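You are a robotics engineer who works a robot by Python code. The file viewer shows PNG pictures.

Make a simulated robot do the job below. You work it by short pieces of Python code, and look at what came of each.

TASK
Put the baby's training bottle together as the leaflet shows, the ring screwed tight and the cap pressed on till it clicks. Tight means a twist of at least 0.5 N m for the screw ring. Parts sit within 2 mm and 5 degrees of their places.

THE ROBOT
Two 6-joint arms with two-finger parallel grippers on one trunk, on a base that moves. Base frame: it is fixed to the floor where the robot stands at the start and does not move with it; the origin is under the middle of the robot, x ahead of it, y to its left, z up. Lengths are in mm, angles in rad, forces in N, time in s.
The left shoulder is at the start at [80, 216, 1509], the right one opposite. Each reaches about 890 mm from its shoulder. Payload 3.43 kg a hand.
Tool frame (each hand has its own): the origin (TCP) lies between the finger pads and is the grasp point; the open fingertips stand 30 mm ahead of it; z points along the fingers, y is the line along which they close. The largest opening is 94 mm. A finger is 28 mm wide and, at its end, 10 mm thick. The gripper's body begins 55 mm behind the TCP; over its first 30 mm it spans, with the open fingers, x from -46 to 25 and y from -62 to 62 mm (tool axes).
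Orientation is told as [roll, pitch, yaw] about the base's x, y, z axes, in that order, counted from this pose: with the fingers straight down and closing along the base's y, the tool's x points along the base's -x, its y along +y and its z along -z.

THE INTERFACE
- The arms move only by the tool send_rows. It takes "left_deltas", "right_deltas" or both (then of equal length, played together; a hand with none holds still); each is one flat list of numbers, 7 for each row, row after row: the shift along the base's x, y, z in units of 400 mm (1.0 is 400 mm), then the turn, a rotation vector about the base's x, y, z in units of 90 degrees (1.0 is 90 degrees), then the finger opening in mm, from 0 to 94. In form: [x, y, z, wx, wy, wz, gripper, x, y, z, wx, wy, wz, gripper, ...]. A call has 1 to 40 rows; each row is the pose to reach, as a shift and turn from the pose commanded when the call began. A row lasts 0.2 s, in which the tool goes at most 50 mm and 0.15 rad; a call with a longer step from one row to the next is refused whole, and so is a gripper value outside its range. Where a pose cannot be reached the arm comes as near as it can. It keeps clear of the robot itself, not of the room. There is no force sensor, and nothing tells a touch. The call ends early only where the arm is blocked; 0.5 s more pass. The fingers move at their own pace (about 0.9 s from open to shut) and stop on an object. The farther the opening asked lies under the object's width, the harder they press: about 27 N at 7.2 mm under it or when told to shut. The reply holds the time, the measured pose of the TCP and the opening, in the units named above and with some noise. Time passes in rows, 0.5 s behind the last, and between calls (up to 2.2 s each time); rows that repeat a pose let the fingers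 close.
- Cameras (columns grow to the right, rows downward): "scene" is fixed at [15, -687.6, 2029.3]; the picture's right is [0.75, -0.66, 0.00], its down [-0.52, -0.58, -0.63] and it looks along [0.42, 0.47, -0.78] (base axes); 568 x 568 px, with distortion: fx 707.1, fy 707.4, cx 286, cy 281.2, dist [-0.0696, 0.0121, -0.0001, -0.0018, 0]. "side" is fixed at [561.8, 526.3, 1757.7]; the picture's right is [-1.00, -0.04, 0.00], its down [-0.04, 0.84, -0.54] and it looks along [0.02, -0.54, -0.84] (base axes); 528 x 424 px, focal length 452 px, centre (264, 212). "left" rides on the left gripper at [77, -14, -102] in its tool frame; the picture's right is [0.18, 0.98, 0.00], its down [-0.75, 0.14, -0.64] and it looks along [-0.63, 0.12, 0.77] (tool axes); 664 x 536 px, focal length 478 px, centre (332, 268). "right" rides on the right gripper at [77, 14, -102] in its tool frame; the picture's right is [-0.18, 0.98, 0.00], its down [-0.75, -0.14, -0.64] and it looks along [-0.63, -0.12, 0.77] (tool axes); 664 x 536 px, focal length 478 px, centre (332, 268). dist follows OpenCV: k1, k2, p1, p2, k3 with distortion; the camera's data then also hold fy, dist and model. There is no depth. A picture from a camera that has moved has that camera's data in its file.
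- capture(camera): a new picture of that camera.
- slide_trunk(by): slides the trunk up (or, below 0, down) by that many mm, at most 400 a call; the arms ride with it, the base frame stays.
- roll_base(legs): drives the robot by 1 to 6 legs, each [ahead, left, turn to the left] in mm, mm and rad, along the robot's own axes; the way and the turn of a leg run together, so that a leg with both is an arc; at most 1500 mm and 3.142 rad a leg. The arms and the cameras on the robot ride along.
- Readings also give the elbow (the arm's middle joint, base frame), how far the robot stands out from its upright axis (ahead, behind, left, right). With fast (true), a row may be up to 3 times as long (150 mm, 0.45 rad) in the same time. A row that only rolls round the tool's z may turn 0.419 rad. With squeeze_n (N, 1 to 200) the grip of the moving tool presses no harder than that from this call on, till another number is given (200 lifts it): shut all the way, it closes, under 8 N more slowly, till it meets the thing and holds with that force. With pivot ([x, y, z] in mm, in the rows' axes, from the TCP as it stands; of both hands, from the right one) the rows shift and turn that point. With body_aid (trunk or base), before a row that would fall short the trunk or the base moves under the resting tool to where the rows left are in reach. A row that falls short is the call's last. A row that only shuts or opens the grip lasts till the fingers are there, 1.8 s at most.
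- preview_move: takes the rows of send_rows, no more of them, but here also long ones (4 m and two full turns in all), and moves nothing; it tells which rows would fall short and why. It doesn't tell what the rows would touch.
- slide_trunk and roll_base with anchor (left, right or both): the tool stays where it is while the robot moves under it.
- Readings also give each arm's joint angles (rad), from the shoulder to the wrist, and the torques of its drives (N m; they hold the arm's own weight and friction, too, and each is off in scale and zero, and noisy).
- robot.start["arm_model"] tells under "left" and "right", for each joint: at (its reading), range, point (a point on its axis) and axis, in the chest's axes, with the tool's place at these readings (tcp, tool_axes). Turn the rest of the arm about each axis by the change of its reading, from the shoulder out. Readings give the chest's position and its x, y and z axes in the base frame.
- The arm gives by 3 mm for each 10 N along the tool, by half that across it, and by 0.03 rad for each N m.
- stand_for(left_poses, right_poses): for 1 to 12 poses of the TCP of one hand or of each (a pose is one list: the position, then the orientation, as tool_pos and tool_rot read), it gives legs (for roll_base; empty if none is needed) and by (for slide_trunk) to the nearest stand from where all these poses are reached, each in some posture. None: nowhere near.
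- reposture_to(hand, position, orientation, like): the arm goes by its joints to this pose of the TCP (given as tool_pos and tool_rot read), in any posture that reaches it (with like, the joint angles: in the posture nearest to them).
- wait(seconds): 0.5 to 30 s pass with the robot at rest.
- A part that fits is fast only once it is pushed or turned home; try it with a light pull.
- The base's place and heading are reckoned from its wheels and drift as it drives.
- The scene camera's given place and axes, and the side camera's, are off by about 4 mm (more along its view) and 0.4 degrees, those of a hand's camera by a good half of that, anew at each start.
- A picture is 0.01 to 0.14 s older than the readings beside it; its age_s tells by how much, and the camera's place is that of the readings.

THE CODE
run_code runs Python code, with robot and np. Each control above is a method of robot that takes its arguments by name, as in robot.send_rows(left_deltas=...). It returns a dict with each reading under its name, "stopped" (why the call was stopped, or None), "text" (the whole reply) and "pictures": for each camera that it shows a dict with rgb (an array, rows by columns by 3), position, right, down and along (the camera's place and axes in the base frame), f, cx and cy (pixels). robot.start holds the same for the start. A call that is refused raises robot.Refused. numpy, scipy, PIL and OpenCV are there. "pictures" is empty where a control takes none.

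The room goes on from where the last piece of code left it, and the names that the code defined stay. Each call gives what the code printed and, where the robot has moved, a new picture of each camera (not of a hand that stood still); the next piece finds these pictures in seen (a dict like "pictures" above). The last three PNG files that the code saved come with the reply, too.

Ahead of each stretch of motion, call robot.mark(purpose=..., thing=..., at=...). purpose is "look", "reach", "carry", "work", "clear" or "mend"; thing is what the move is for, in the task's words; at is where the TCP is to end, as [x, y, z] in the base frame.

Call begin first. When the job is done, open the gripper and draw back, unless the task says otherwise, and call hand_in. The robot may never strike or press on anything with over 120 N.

Request:
begin()

```text
The code runs in /workdir/runs/start0.
clock: 0.0
left_tool_pos: [540.0, 344.6, 1068.5]
left_tool_rot: [-0.002, 0.0, 0.002]
left_width: 94.0
left_joint angles: [0.251, 0.354, 0.0, 1.634, -0.007, -1.981, -0.255]
left_joint torques: [-0.5, 14.97, -0.38, 6.13, 0.03, -0.01, 0.01]
left_elbow: [236.4, 256.4, 1184.1]
right_tool_pos: [498.9, -510.3, 1069.8]
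right_tool_rot: [-0.001, 0.0, -0.001]
right_width: 94.2
right_joint angles: [0.642, 0.483, 0.0, 1.405, 0.01, -1.888, -0.639]
right_joint torques: [-0.63, 15.66, -0.01, 8.38, 0.13, 0.0, 0.02]
right_elbow: [242.4, -333.5, 1204.7]
trunk travel left (down, up): [-840.0, 0.0]
robot x, y, heading: [0.8, 2.4, -0.0]
stands out: [587.0, 332.0, 406.0, 573.0]
chest position: [10.5, 15.4, 1512.4]
chest axes: [[1.0, 0.0006, -0.0062], [-0.0006, 0.9999, -0.0102], [0.0061, 0.0102, 0.9999]]
at 0 s; pictures: scene, right, left, side
```

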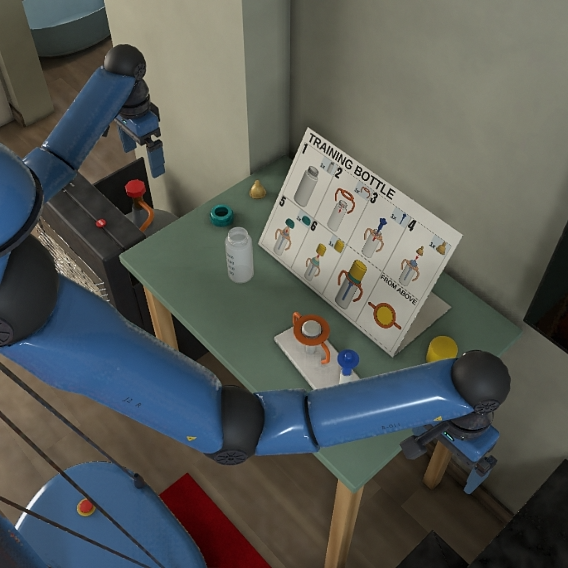

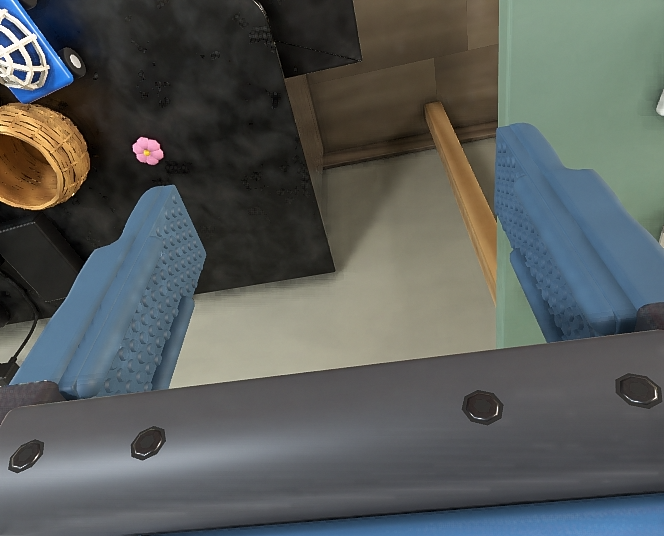

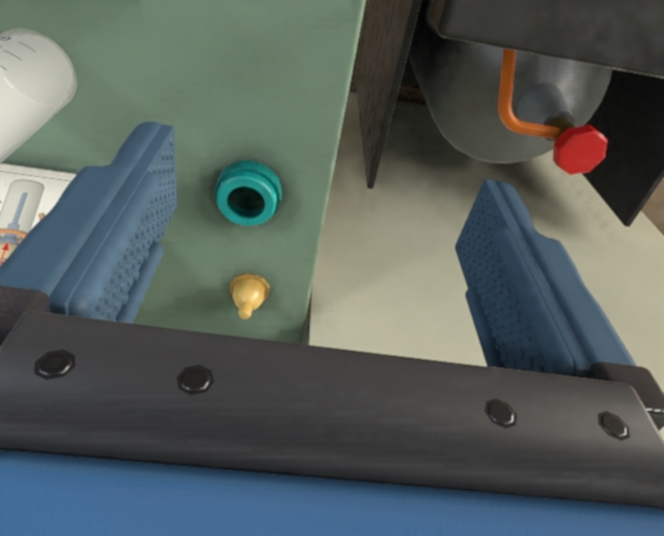

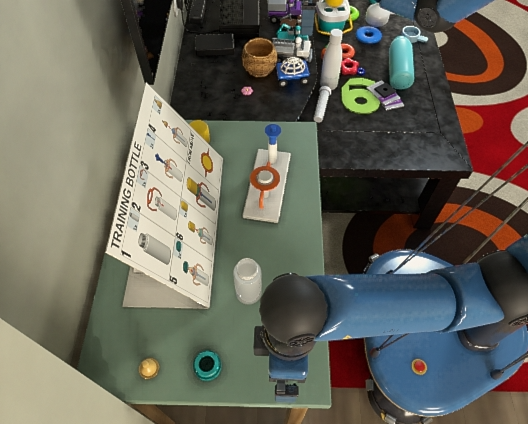

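```python
from PIL import Image
import cv2, os
print(robot.start.keys())
for k,v in robot.start['pictures'].items():
    print(k,{a:(b if a!='rgb' else b.shape) for a,b in v.items()})
print(robot.start['arm_model'])
S0=robot.start['pictures']
def crop(p,box,scale,name):
    im=Image.fromarray(p['rgb'].astype(np.uint8)).crop(box)
    im=im.resize((int(im.width*scale),int(im.height*scale)),Image.LANCZOS)
    im.save(name); return im
crop(S0['scene'],(250,115,475,365),5,'a.png')
crop(S0['side'],(95,70,305,320),5,'b.png')
crop(S0['scene'],(190,160,480,410),4,'c.png')
```

```text
dict_keys(['stopped', 'text', 'clock', 'left_tool_pos', 'left_tool_rot', 'left_width', 'left_joint angles', 'left_joint torques', 'left_elbow', 'right_tool_pos', 'right_tool_rot', 'right_width', 'right_joint angles', 'right_joint torques', 'right_elbow', 'trunk travel left (down, up)', 'robot x, y, heading', 'stands out', 'chest position', 'chest axes', 'pictures', 'arm_model'])
scene {'position': array([  15. , -687.6, 2029.3]), 'right': array([ 0.7497, -0.6618,  0.    ]), 'down': array([-0.5151, -0.5835, -0.6279]), 'along': array([ 0.4155,  0.4707, -0.7783]), 'f': 707.1, 'cx': 286.0, 'cy': 281.2, 'fy': 707.4, 'dist': array([-0.0696,  0.0121, -0.0001, -0.0018,  0.    ]), 'model': 'radial', 'age_s': 0.134, 'rgb': (568, 568, 3)}
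right {'position': array([ 424.3, -497.4, 1173.2]), 'right': array([ 0.1844,  0.9828, -0.0011]), 'down': array([ 0.7533, -0.1406,  0.6425]), 'along': array([ 0.6314, -0.1193, -0.7663]), 'f': 477.5, 'cx': 332.0, 'cy': 268.0, 'age_s': 0.116, 'rgb': (536, 664, 3)}
left {'position': array([ 462.6,  331.3, 1170.6]), 'right': array([-0.1846,  0.9828,  0.0014]), 'down': array([0.7541, 0.1407, 0.6415]), 'along': array([ 0.6303,  0.1195, -0.7671]), 'f': 477.5, 'cx': 332.0, 'cy': 268.0, 'age_s': 0.126, 'rgb': (536, 664, 3)}
side {'position': array([ 561.8,  526.3, 1757.7]), 'right': array([-0.999 , -0.0439,  0.    ]), 'down': array([-0.037 ,  0.8415, -0.539 ]), 'along': array([ 0.0237, -0.5384, -0.8423]), 'f': 451.8, 'cx': 264.0, 'cy': 212.0, 'age_s': 0.135, 'rgb': (424, 528, 3)}
{'left': {'at': [0.25115, 0.35517, 0.0, 1.63276, -0.00768, -1.98043, -0.25395], 'range': [[-1.8675, 1.8675], [-1.15192, 2.16421], [0.0, 0.0], [0.03491, 2.56563], [-2.86234, 2.86234], [-2.00713, 2.00713], [-3.00197, 3.00197]], 'point': [[70.1, 199.2, 101.0], [70.7, 200.2, -0.9], [108.0, 210.7, -102.5], [228.4, 243.5, -326.5], [332.9, 270.3, -318.2], [523.6, 318.5, -229.1], [524.4, 319.8, -299.0]], 'axis': [[-0.0062, -0.0102, 0.9999], [0.2486, -0.9686, -0.0084], [0.0, 0.0, 0.0], [0.2486, -0.9686, -0.0084], [-0.883, -0.2231, -0.4129], [0.2517, -0.9677, -0.0154], [-0.0118, -0.0189, 0.9998]], 'slides': [False, False, False, False, False, False, False], 'tcp': [526.0, 322.4, -434.0], 'tool_axes': [[-0.9999, -0.0003, -0.0118], [-0.0005, 0.9998, 0.0189], [0.0118, 0.0189, -0.9998]]}, 'right': {'at': [0.64263, 0.48433, 0.0, 1.40412, 0.01117, -1.88914, -0.63879], 'range': [[-1.8675, 1.8675], [-1.15192, 2.16421], [0.0, 0.0], [0.03491, 2.56563], [-2.86234, 2.86234], [-2.00713, 2.00713], [-3.00197, 3.00197]], 'point':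 [[70.1, -232.0, 96.6], [70.8, -231.0, -5.3], [111.9, -260.3, -101.6], [233.9, -348.6, -309.1], [320.5, -413.4, -312.6], [484.3, -537.0, -245.4], [485.1, -535.7, -315.4]], 'axis': [[0.0062, 0.0102, -0.9999], [-0.5992, -0.8005, -0.0119], [0.0, 0.0, 0.0], [-0.5992, -0.8005, -0.0119], [0.7586, -0.5725, 0.3112], [-0.5963, -0.8024, -0.0225], [0.0119, 0.0192, -0.9997]], 'slides': [False, False, False, False, False, False, False], 'tcp': [486.7, -533.1, -450.3], 'tool_axes': [[-0.9999, 0.0005, -0.0119], [0.0003, 0.9998, 0.0192], [0.0119, 0.0192, -0.9997]]}}
at 0 s; pictures: a.png, b.png, c.png
```

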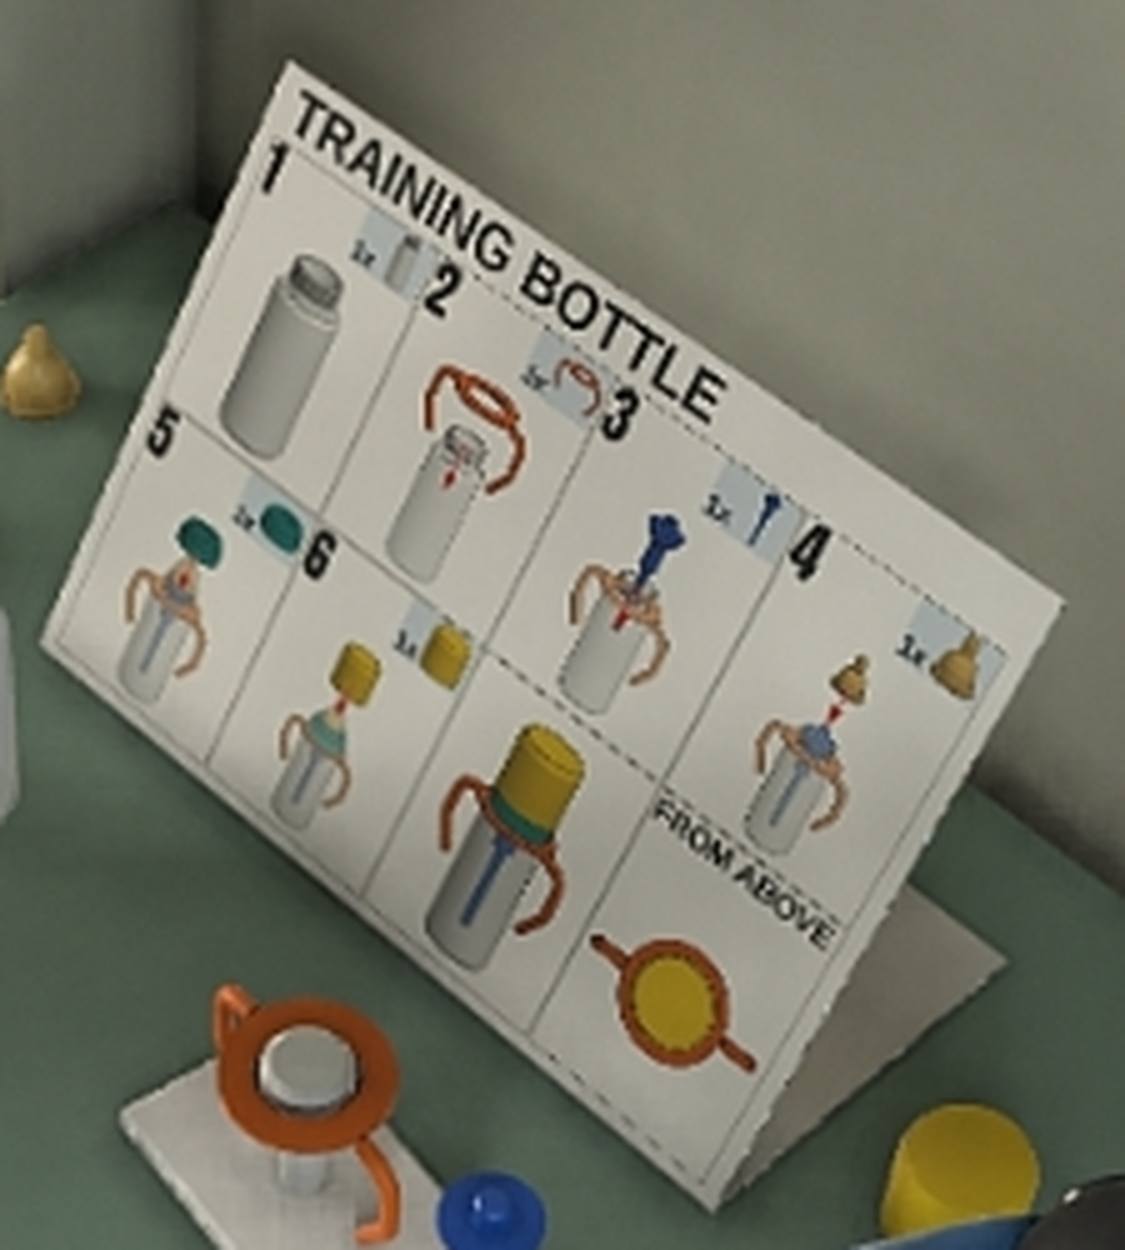

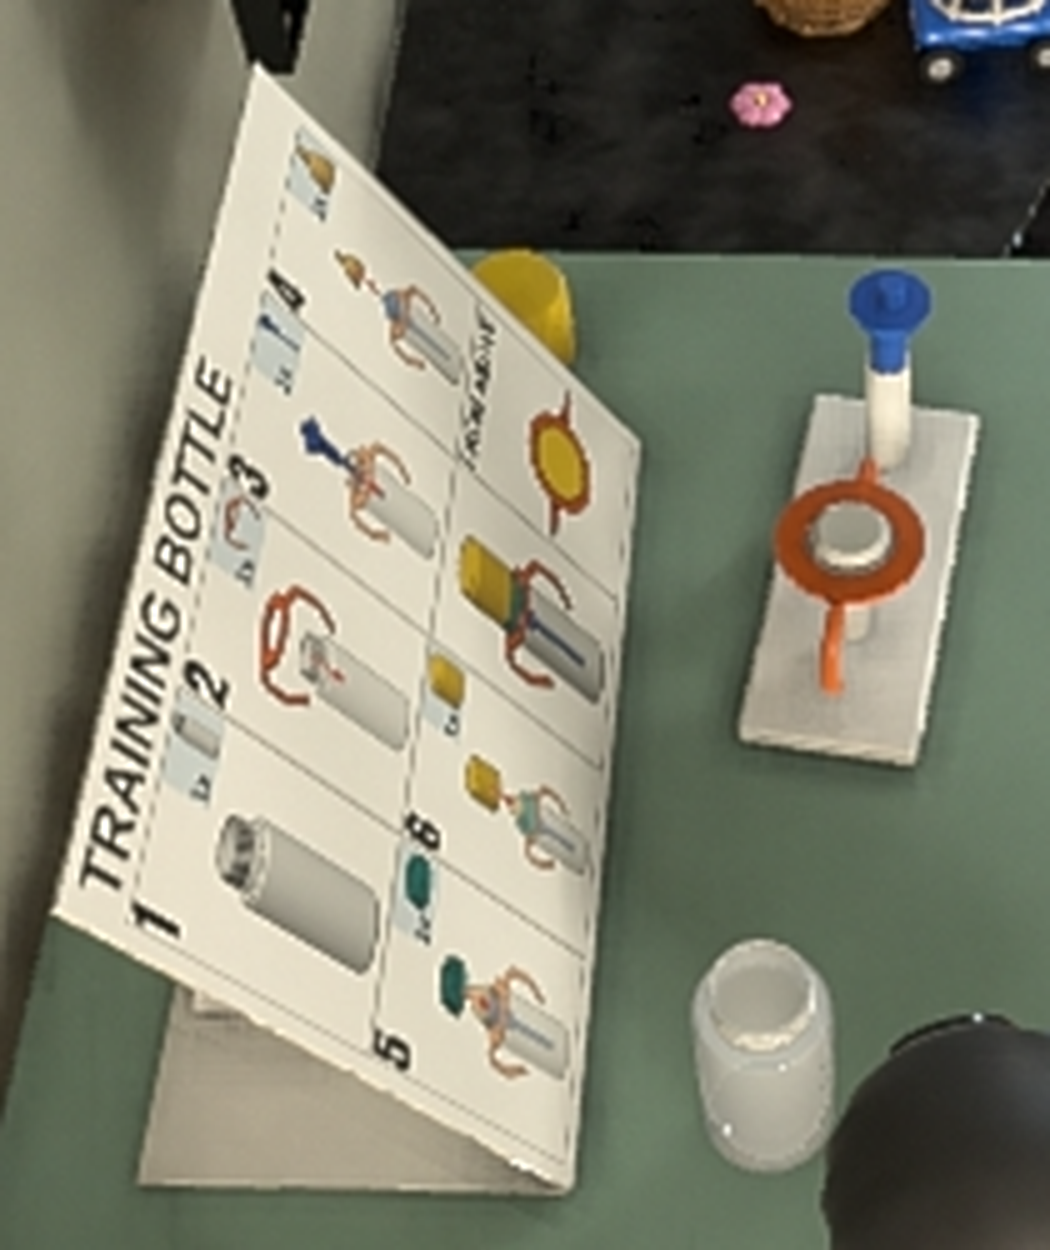

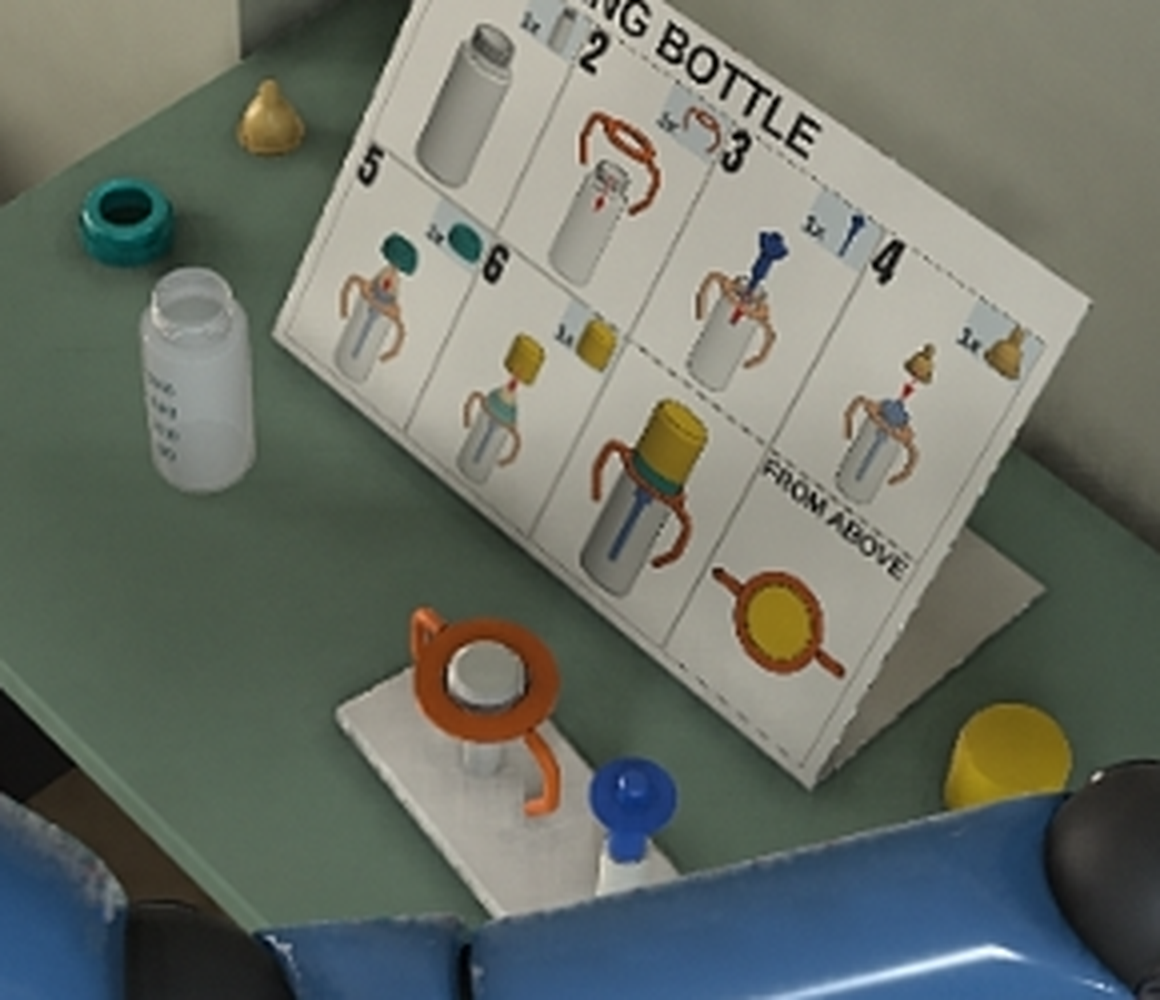

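```python
def cap(cam,n=1):
    acc=None
    for i in range(n):
        r=robot.capture(camera=cam); p=dict(r['pictures'][cam])
        acc=p['rgb'].astype(float) if acc is None else acc+p['rgb']
    p['rgb']=(acc/n)
    return p
def ray(p,u,v):
    f=p['f']; fy=p.get('fy',f)
    if 'dist' in p and p['dist'] is not None:
        K=np.array([[f,0,p['cx']],[0,fy,p['cy']],[0,0,1]])
        x,y=cv2.undistortPoints(np.array([[[u,v]]],float),K,np.array(p['dist']))[0,0]
    else:
        x=(u-p['cx'])/f; y=(v-p['cy'])/fy
    d=np.array(p['along'])+x*np.array(p['right'])+y*np.array(p['down'])
    return np.array(p['position'],float),d/np.linalg.norm(d)
def proj(p,P):
    P=np.atleast_2d(np.array(P,float))-np.array(p['position'])
    z=P@np.array(p['along']); x=P@np.array(p['right'])/z; y=P@np.array(p['down'])/z
    f=p['f']; fy=p.get('fy',f)
    if 'dist' in p and p['dist'] is not None:
        k1,k2,p1,p2,k3=p['dist']; r2=x*x+y*y; s=1+k1*r2+k2*r2**2+k3*r2**3
        x,y=x*s+2*p1*x*y+p2*(r2+2*x*x), y*s+p1*(r2+2*y*y)+2*p2*x*y
    return np.stack([f*x+p['cx'],fy*y+p['cy']],1)
def onz(p,u,v,z):
    o,d=ray(p,u,v); return o+d*(z-o[2])/d[2]
def tri(*obs):
    A=np.zeros((3,3));b=np.zeros(3);R=[]
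    for p,u,v in obs:
        o,d=ray(p,u,v); M=np.eye(3)-np.outer(d,d);A+=M;b+=M@o;R.append((o,M))
    X=np.linalg.solve(A,b)
    return X.round(1),[round(float(np.linalg.norm(M@(X-o))),1) for o,M in R]
from PIL import ImageDraw
def zoom(p,box,scale,name,grid=10,pts=None,gain=1.0):
    a=np.clip(p['rgb']*gain,0,255).astype(np.uint8)
    im=Image.fromarray(a).crop(box)
    im=im.resize((int(im.width*scale),int(im.height*scale)),Image.BICUBIC)
    d=ImageDraw.Draw(im)
    if grid:
        for u in range((box[0]//grid+1)*grid,box[2],grid):
            x=(u-box[0]+.5)*scale; d.line([(x,0),(x,8)],fill=(255,255,0)); d.text((x+2,8),str(u),fill=(255,255,0))
        for v in range((box[1]//grid+1)*grid,box[3],grid):
            y=(v-box[1]+.5)*scale; d.line([(0,y),(8,y)],fill=(255,255,0)); d.text((10,y-5),str(v),fill=(255,255,0))
    if pts is not None:
        for u,v in pts:
            x=(u-box[0]+.5)*scale;y=(v-box[1]+.5)*scale
            d.ellipse([x-1.2,y-1.2,x+1.2,y+1.2],fill=(255,0,255))
    im.save(name); return im
A={c:cap(c,6) for c in ['scene','side','left','right']}
zoom(A['scene'],(195,165,285,295),9,'a.png')
zoom(A['scene'],(265,300,375,400),10,'b.png')
zoom(A['side'],(230,110,310,310),6,'c.png')
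```

```text
at 0 s; pictures: a.png, b.png, c.png
```

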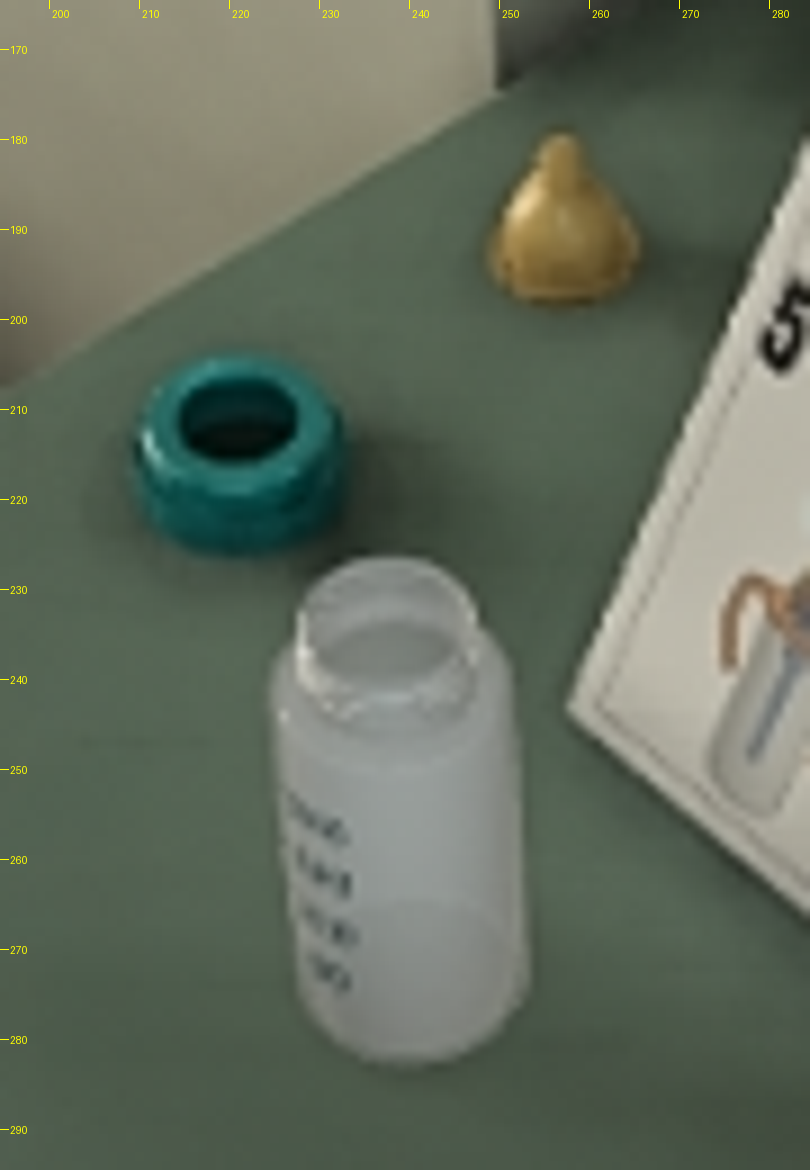

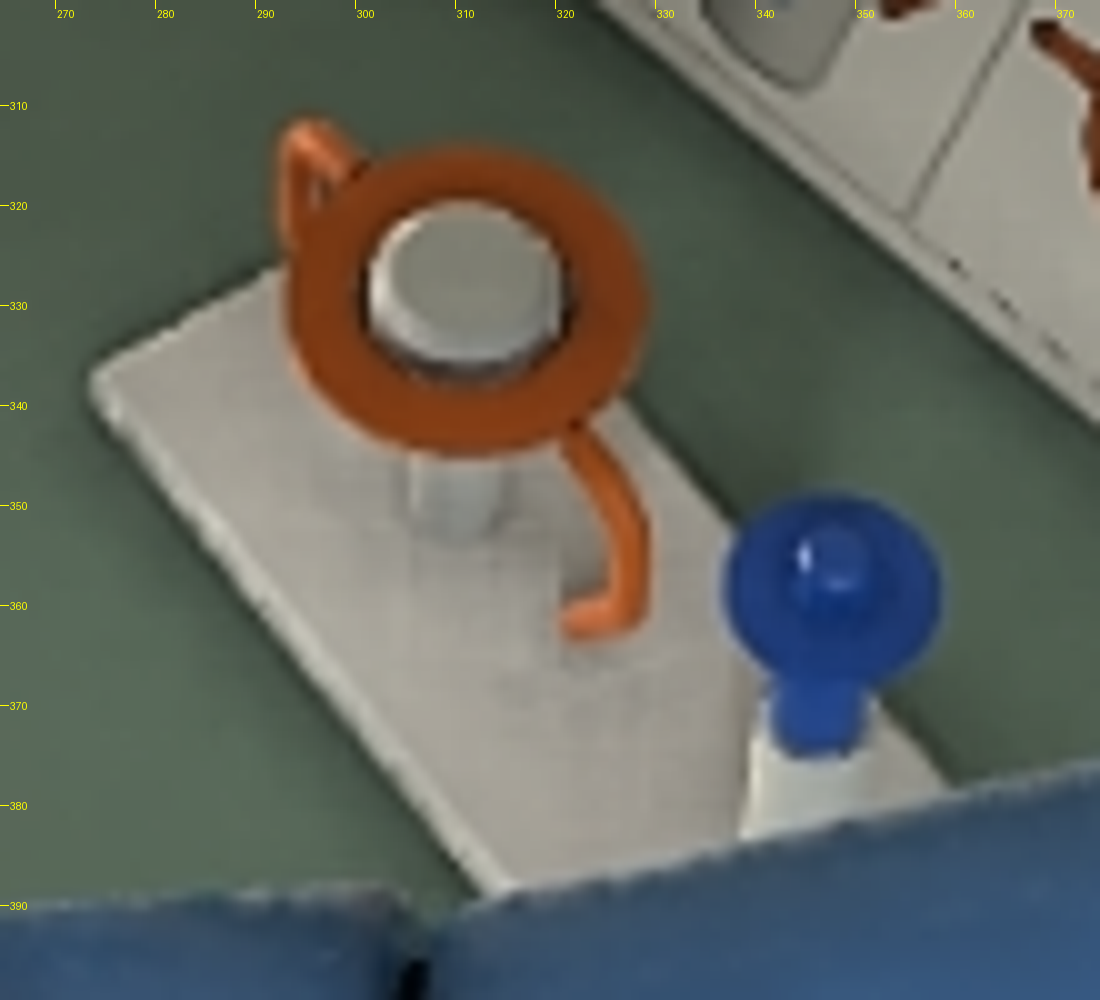

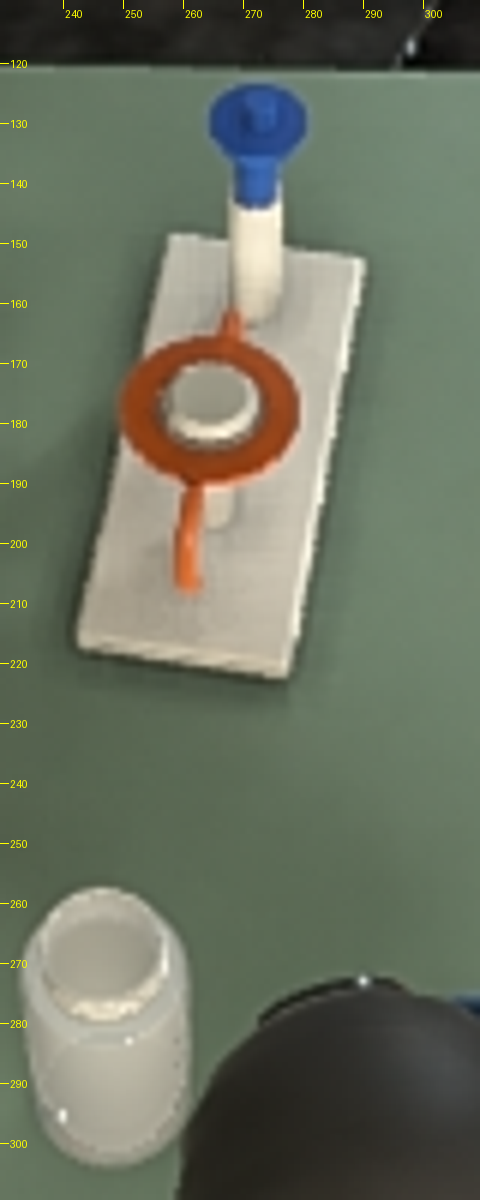

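```python
zoom(A['side'],(125,245,275,395),7,'a.png')
zoom(A['left'],(200,145,300,330),6,'b.png')
zoom(A['scene'],(400,310,490,380),10,'c.png')
```

```text
at 0 s; pictures: a.png, b.png, c.png
```

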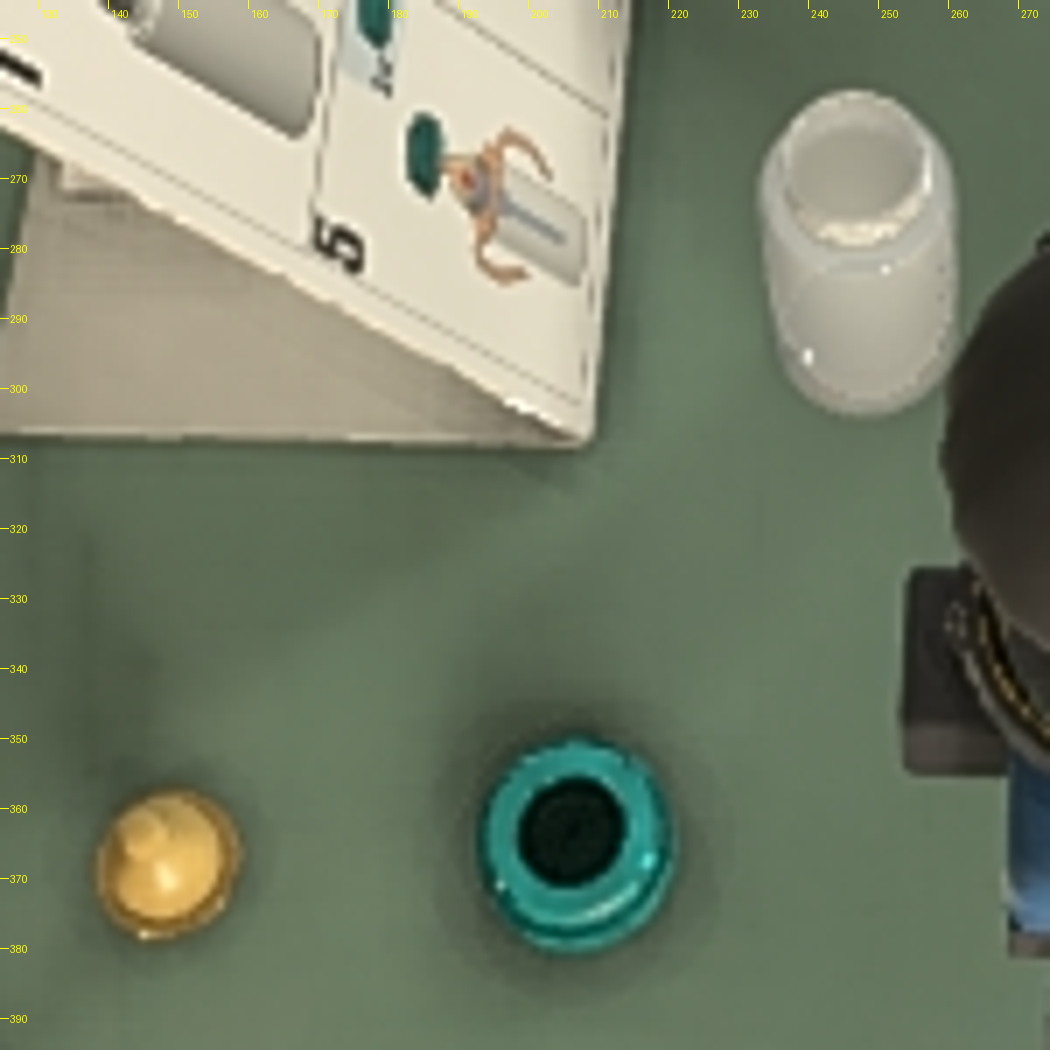

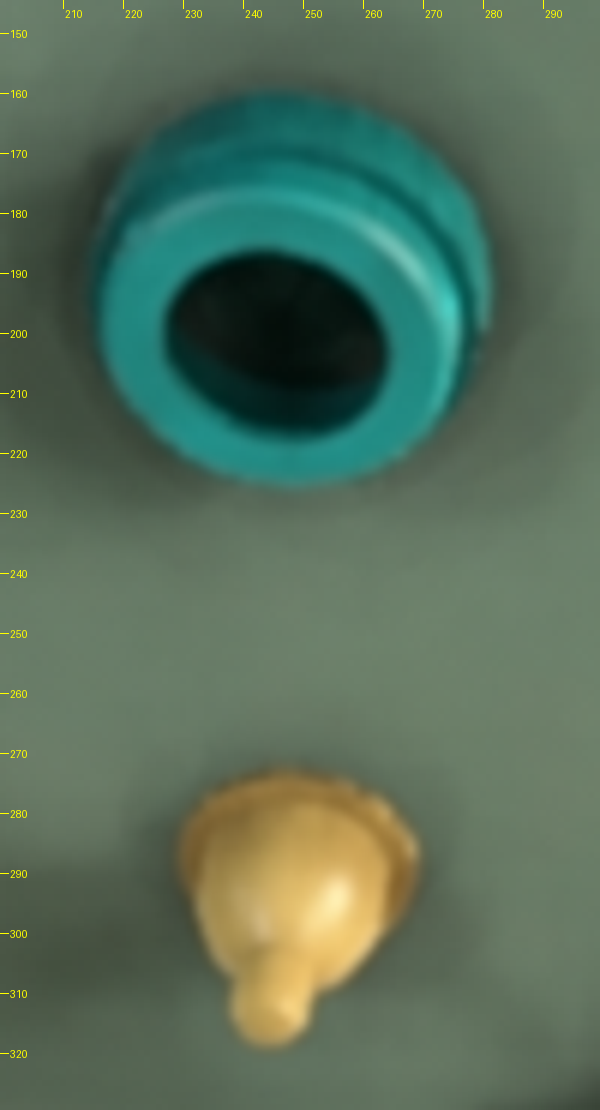

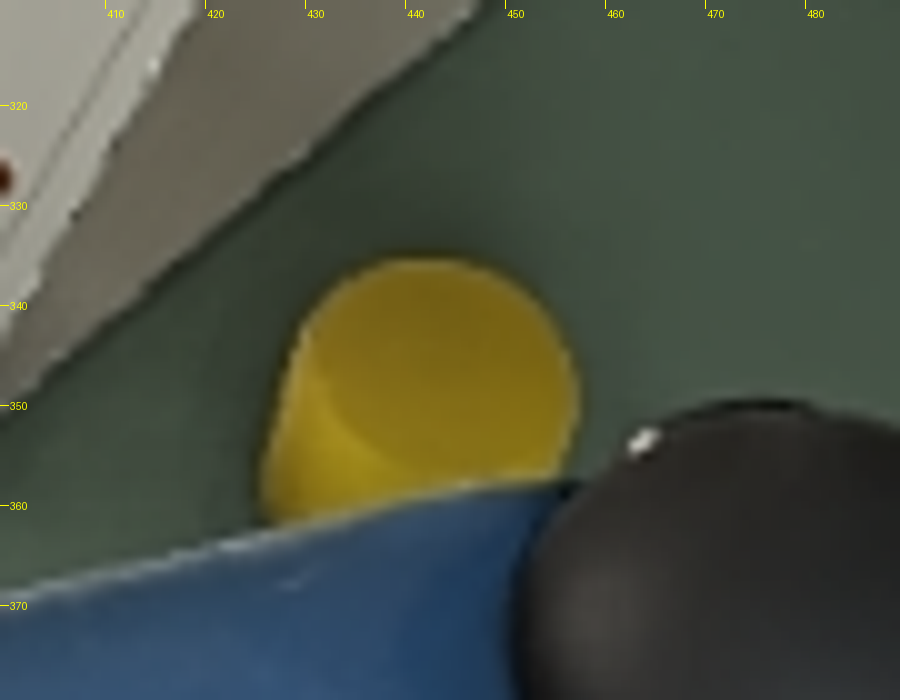

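```python
sc,sd,lf,rt=A['scene'],A['side'],A['left'],A['right']
print('ring top',tri((sc,221,211.1),(sd,206.2,363.4),(lf,245.6,201.6)), tri((sc,221,211.1),(sd,206.2,363.4)), tri((sd,206.2,363.4),(lf,245.6,201.6)),tri((sc,221,211.1),(lf,245.6,201.6)))
print('teat tip',tri((sc,257,181.5),(sd,144.8,364),(lf,244.5,313)))
print('teat base',tri((sc,257.2,192.5),(sd,148.7,368),(lf,249,288.5)))
print('bottle top',tri((sc,237.6,234.2),(sd,246.6,267.3)))
print('bottle bot',tri((sc,240.5,272.5),(sd,248.2,291.5)))
print('handle ring',tri((sc,311.1,329.5),(sd,264.4,177.7)))
print('post top',tri((sc,311.1,326.5),(sd,264.7,175)))
print('straw disc',tri((sc,347.8,358.7),(sd,272.5,129.7)))
print('straw tip',tri((sc,348.4,355),(sd,273,127)))
print('leaflet bl',tri((sc,257.6,243.5),(sd,209,308)))
print('leaflet br',tri((sc,393,357),(sd,223,158)))
print('leaflet tl',tri((sc,307.5,127),(sd,106,253)))
print('leaflet tr',tri((sc,463,235),(sd,146.5,82.5)))
print('rack corner',tri((sc,273.5,337),(sd,277.7,220)))
print('table corner',tri((sc,120,257),(sd,331,404)))
print('table corner',tri((sc,354,486),(sd,316,122)))
print('cap',tri((sc,443.4,347),(sd,198.5,127)))
```

```text
ring top (array([685.1, 300.1, 829.1]), [3.4, 3.2, 0.3]) (array([685. , 299.9, 829. ]), [3.3, 3.3]) (array([688.2, 298.9, 825.6]), [1.1, 1.1]) (array([682.7, 300.3, 830.3]), [1.6, 1.6])
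teat tip (array([804.4, 309.6, 842.9]), [2.6, 3.0, 0.8])
teat base (array([804. , 309.1, 807.5]), [3.4, 3.6, 0.3])
bottle top (array([610.5, 135.5, 935.6]), [3.8, 3.8])
bottle bot (array([610.5, 135. , 809.9]), [4.3, 4.3])
handle ring (array([ 585. , -123.3,  889.7]), [5.0, 5.0])
post top (array([ 584.4, -123.4,  900.4]), [4.9, 4.9])
straw disc (array([ 569.9, -237.6,  933.4]), [5.3, 5.3])
straw tip (array([ 569.8, -236.9,  944.3]), [4.3, 4.3])
leaflet bl (array([694.6, 176.9, 809.8]), [3.5, 3.5])
leaflet br (array([ 702.7, -244.9,  809.9]), [4.1, 4.1])
leaflet tl (array([ 845.9,  181.1, 1066.5]), [2.5, 2.5])
leaflet tr (array([ 852.7, -240.8, 1067.8]), [4.0, 4.0])
rack corner (array([549.2, -50.3, 817.9]), [5.0, 5.0])
table corner (array([434.1, 360.2, 801.3]), [2.8, 2.8])
table corner (array([ 449.1, -388.9,  808.8]), [5.0, 5.0])
cap (array([ 771.3, -312. ,  854.6]), [4.6, 4.6])
at 0 s; pictures: none, as the robot has not moved
```

```python
from scipy.spatial.transform import Rotation as Rot
from scipy.optimize import least_squares
AM=robot.start['arm_model']
R0=np.diag([-1.,1,-1])
def Rrpy(rpy): return Rot.from_euler('xyz',rpy).as_matrix()@R0
def rpyR(R): return Rot.from_matrix(R@R0.T).as_euler('xyz')
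CH0=np.array(robot.start['chest position']); CA0=np.array(robot.start['chest axes']).T
def fk(h,q,ch=CH0,ca=CA0,allp=False):
    m=AM[h]; R=np.eye(3); t=np.zeros(3); P=[];Ax=[]
    for i in range(7):
        a=np.array(m['axis'][i]); p=np.array(m['point'][i])
        P.append(ch+ca@(R@p+t)); Ax.append(ca@R@a)
        if np.linalg.norm(a)<.5: continue
        Ri=Rot.from_rotvec(a/np.linalg.norm(a)*(q[i]-m['at'][i])).as_matrix()
        t=t+R@(p-Ri@p); R=R@Ri
    pos=ch+ca@(R@np.array(m['tcp'])+t); Rt=ca@R@np.array(m['tool_axes']).T
    return (pos,Rt,np.array(P),np.array(Ax)) if allp else (pos,Rt)
IDX=[0,1,3,4,5,6]
def ik(h,pos,R,q0=None,ch=CH0,ca=CA0,lim=False):
    q0=np.array(AM[h]['at'] if q0 is None else q0,float)
    def f(x):
        q=np.zeros(7);q[IDX]=x
        p,Rr=fk(h,q,ch,ca)
        return np.r_[(p-pos)/200,Rot.from_matrix(Rr@R.T).as_rotvec()]
    s=least_squares(f,q0[IDX])
    q=np.zeros(7);q[IDX]=s.x
    rg=np.array(AM[h]['range'])
    marg=np.minimum(q-rg[:,0],rg[:,1]-q)[IDX]
    return q,np.linalg.norm(s.fun[:3])*200,marg.min()
def Rside(az,pitch):
    # fingers pointing along azimuth az, pitched down by pitch, camera (+x) up
    z=np.array([np.cos(az)*np.cos(pitch),np.sin(az)*np.cos(pitch),-np.sin(pitch)])
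    x=np.array([np.cos(az)*np.sin(pitch),np.sin(az)*np.sin(pitch),np.cos(pitch)])
    return np.stack([x,np.cross(z,x),z],1)
print(fk('left',robot.start['left_joint angles']),fk('right',robot.start['right_joint angles']))
D=Rrpy([0,0,0])
T={'teat':('left',[804,309,855],D),'ring':('left',[685,300,835],D),'Lbot':('left',[610,135,955],D),'LbotHi':('left',[610,135,1030],D),
 'hand':('right',[585,-123,905],D),'straw':('right',[570,-237,965],D),'strawHi':('right',[570,-237,1075],D),'Rbot':('right',[610,135,935],D),'RbotHi':('right',[610,135,1085],D),'cap':('right',[771,-312,855],D)}
for dx,dz in [(100,-200),(130,-150),(150,-100),(150,-150),(180,-100),(200,-50),(200,-100)]:
    ch=CH0+[dx,0,dz]; out=[]
    for k,(h,p,R) in T.items():
        q,e,m=ik(h,np.array(p,float),R,ch=ch); out.append(f"{k}:{e:.0f}/e{q[3]:.2f}/w{q[5]:.2f}")
    print(dx,dz,' '.join(out))
```

```text
(array([ 533.23289492,  333.34215009, 1071.72564233]), array([[-9.99973995e-01,  4.89840073e-04,  5.36443445e-03],
       [ 4.47269665e-04,  9.99898985e-01,  7.97667010e-03],
       [-5.25853173e-03,  7.98081381e-03, -9.99973820e-01]])) (array([ 494.64353873, -521.72972779, 1064.15423423]), array([[-9.99973331e-01, -6.45098949e-04,  5.67781073e-03],
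       [-6.92064739e-04,  9.99906689e-01,  7.70949629e-03],
       [-5.59538761e-03,  7.69683157e-03, -9.99881137e-01]]))
100 -200 teat:0/e0.50/w-1.46 ring:0/e1.35/w-1.81 Lbot:0/e1.88/w-2.26 LbotHi:0/e1.96/w-2.47 hand:0/e1.89/w-2.15 straw:0/e2.07/w-2.35 strawHi:0/e2.15/w-2.67 Rbot:0/e1.34/w-1.99 RbotHi:0/e1.47/w-2.33 cap:0/e0.88/w-1.64
130 -150 teat:0/e0.62/w-1.44 ring:0/e1.35/w-1.71 Lbot:0/e1.92/w-2.16 LbotHi:0/e2.02/w-2.38 hand:0/e1.89/w-2.02 straw:0/e2.09/w-2.23 strawHi:0/e2.23/w-2.58 Rbot:0/e1.37/w-1.91 RbotHi:0/e1.57/w-2.28 cap:0/e0.93/w-1.58
150 -100 teat:0/e0.50/w-1.30 ring:0/e1.28/w-1.58 Lbot:0/e1.89/w-2.02 LbotHi:0/e2.03/w-2.25 hand:0/e1.84/w-1.88 straw:0/e2.06/w-2.08 strawHi:0/e2.25/w-2.44 Rbot:0/e1.33/w-1.80 RbotHi:0/e1.59/w-2.20 cap:0/e0.85/w-1.46
150 -150 teat:0/e0.83/w-1.54 ring:0/e1.44/w-1.74 Lbot:0/e1.98/w-2.17 LbotHi:0/e2.09/w-2.40 hand:0/e1.96/w-2.04 straw:0/e2.16/w-2.24 strawHi:0/e2.30/w-2.61 Rbot:0/e1.44/w-1.94 RbotHi:0/e1.63/w-2.32 cap:0/e1.06/w-1.64
180 -100 teat:0/e0.83/w-1.45 ring:0/e1.40/w-1.62 Lbot:0/e1.98/w-2.04 LbotHi:0/e2.12/w-2.28 hand:0/e1.93/w-1.89 straw:0/e2.15/w-2.09 strawHi:0/e2.34/w-2.47 Rbot:0/e1.43/w-1.84 RbotHi:0/e1.69/w-2.24 cap:0/e1.06/w-1.54
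200 -50 teat:0/e0.70/w-1.30 ring:0/e1.29/w-1.47 Lbot:0/e1.92/w-1.89 LbotHi:0/e2.09/w-2.13 hand:0/e1.84/w-1.73 straw:0/e2.08/w-1.92 strawHi:0/e2.33/w-2.30 Rbot:0/e1.36/w-1.71 RbotHi:0/e1.68/w-2.14 cap:0/e0.95/w-1.40
200 -100 teat:0/e0.98/w-1.51 ring:0/e1.48/w-1.63 Lbot:0/e2.04/w-2.05 LbotHi:0/e2.19/w-2.29 hand:0/e1.98/w-1.89 straw:0/e2.20/w-2.09 strawHi:0/e2.40/w-2.49 Rbot:0/e1.49/w-1.86 RbotHi:0/e1.75/w-2.27 cap:0/e1.17/w-1.58
at 0 s; pictures: none, as the robot has not moved
```

```python
zoom(sd,(280,220,528,424),4.5,'a.png',grid=20,gain=1.3)
zoom(sc,(0,240,480,568),2.5,'b.png',grid=20,gain=1.5)
zoom(lf,(0,0,200,300),4,'c.png',grid=20)
for dx,dz in [(180,0),(210,0),(240,0),(240,-20),(270,0)]:
    ch=CH0+[dx,0,dz]; out=[]
    for k,(h,p,R) in T.items():
        q,e,m=ik(h,np.array(p,float),R,ch=ch); out.append(f"{k}:{e:.0f}/e{q[3]:.2f}/w{q[5]:.2f}")
    print(dx,dz,' '.join(out))
```

```text
180 0 teat:17/e0.22/w-0.93 ring:0/e0.96/w-1.26 Lbot:0/e1.72/w-1.73 LbotHi:0/e1.92/w-1.96 hand:0/e1.63/w-1.58 straw:0/e1.89/w-1.77 strawHi:0/e2.17/w-2.12 Rbot:0/e1.11/w-1.52 RbotHi:0/e1.54/w-1.98 cap:1/e0.22/w-0.97
210 0 teat:2/e0.22/w-0.96 ring:0/e1.10/w-1.30 Lbot:0/e1.81/w-1.73 LbotHi:0/e2.01/w-1.97 hand:0/e1.71/w-1.58 straw:0/e1.97/w-1.76 strawHi:0/e2.25/w-2.12 Rbot:0/e1.22/w-1.56 RbotHi:0/e1.63/w-2.01 cap:0/e0.70/w-1.20
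240 0 teat:0/e0.68/w-1.19 ring:0/e1.22/w-1.33 Lbot:0/e1.89/w-1.73 LbotHi:0/e2.09/w-1.97 hand:0/e1.78/w-1.57 straw:0/e2.04/w-1.74 strawHi:0/e2.33/w-2.12 Rbot:0/e1.31/w-1.59 RbotHi:0/e1.71/w-2.04 cap:0/e0.92/w-1.29
240 -20 teat:0/e0.83/w-1.30 ring:0/e1.32/w-1.40 Lbot:0/e1.95/w-1.80 LbotHi:0/e2.14/w-2.04 hand:0/e1.85/w-1.63 straw:0/e2.10/w-1.81 strawHi:0/e2.37/w-2.19 Rbot:0/e1.38/w-1.65 RbotHi:0/e1.74/w-2.10 cap:0/e1.03/w-1.37
270 0 teat:0/e0.90/w-1.28 ring:0/e1.33/w-1.34 Lbot:0/e1.96/w-1.72 LbotHi:0/e2.17/w-1.97 hand:0/e1.84/w-1.56 straw:0/e2.10/w-1.72 strawHi:0/e2.40/w-2.10 Rbot:0/e1.39/w-1.61 RbotHi:0/e1.78/w-2.06 cap:0/e1.08/w-1.34
at 0 s; pictures: a.png, b.png, c.png
```

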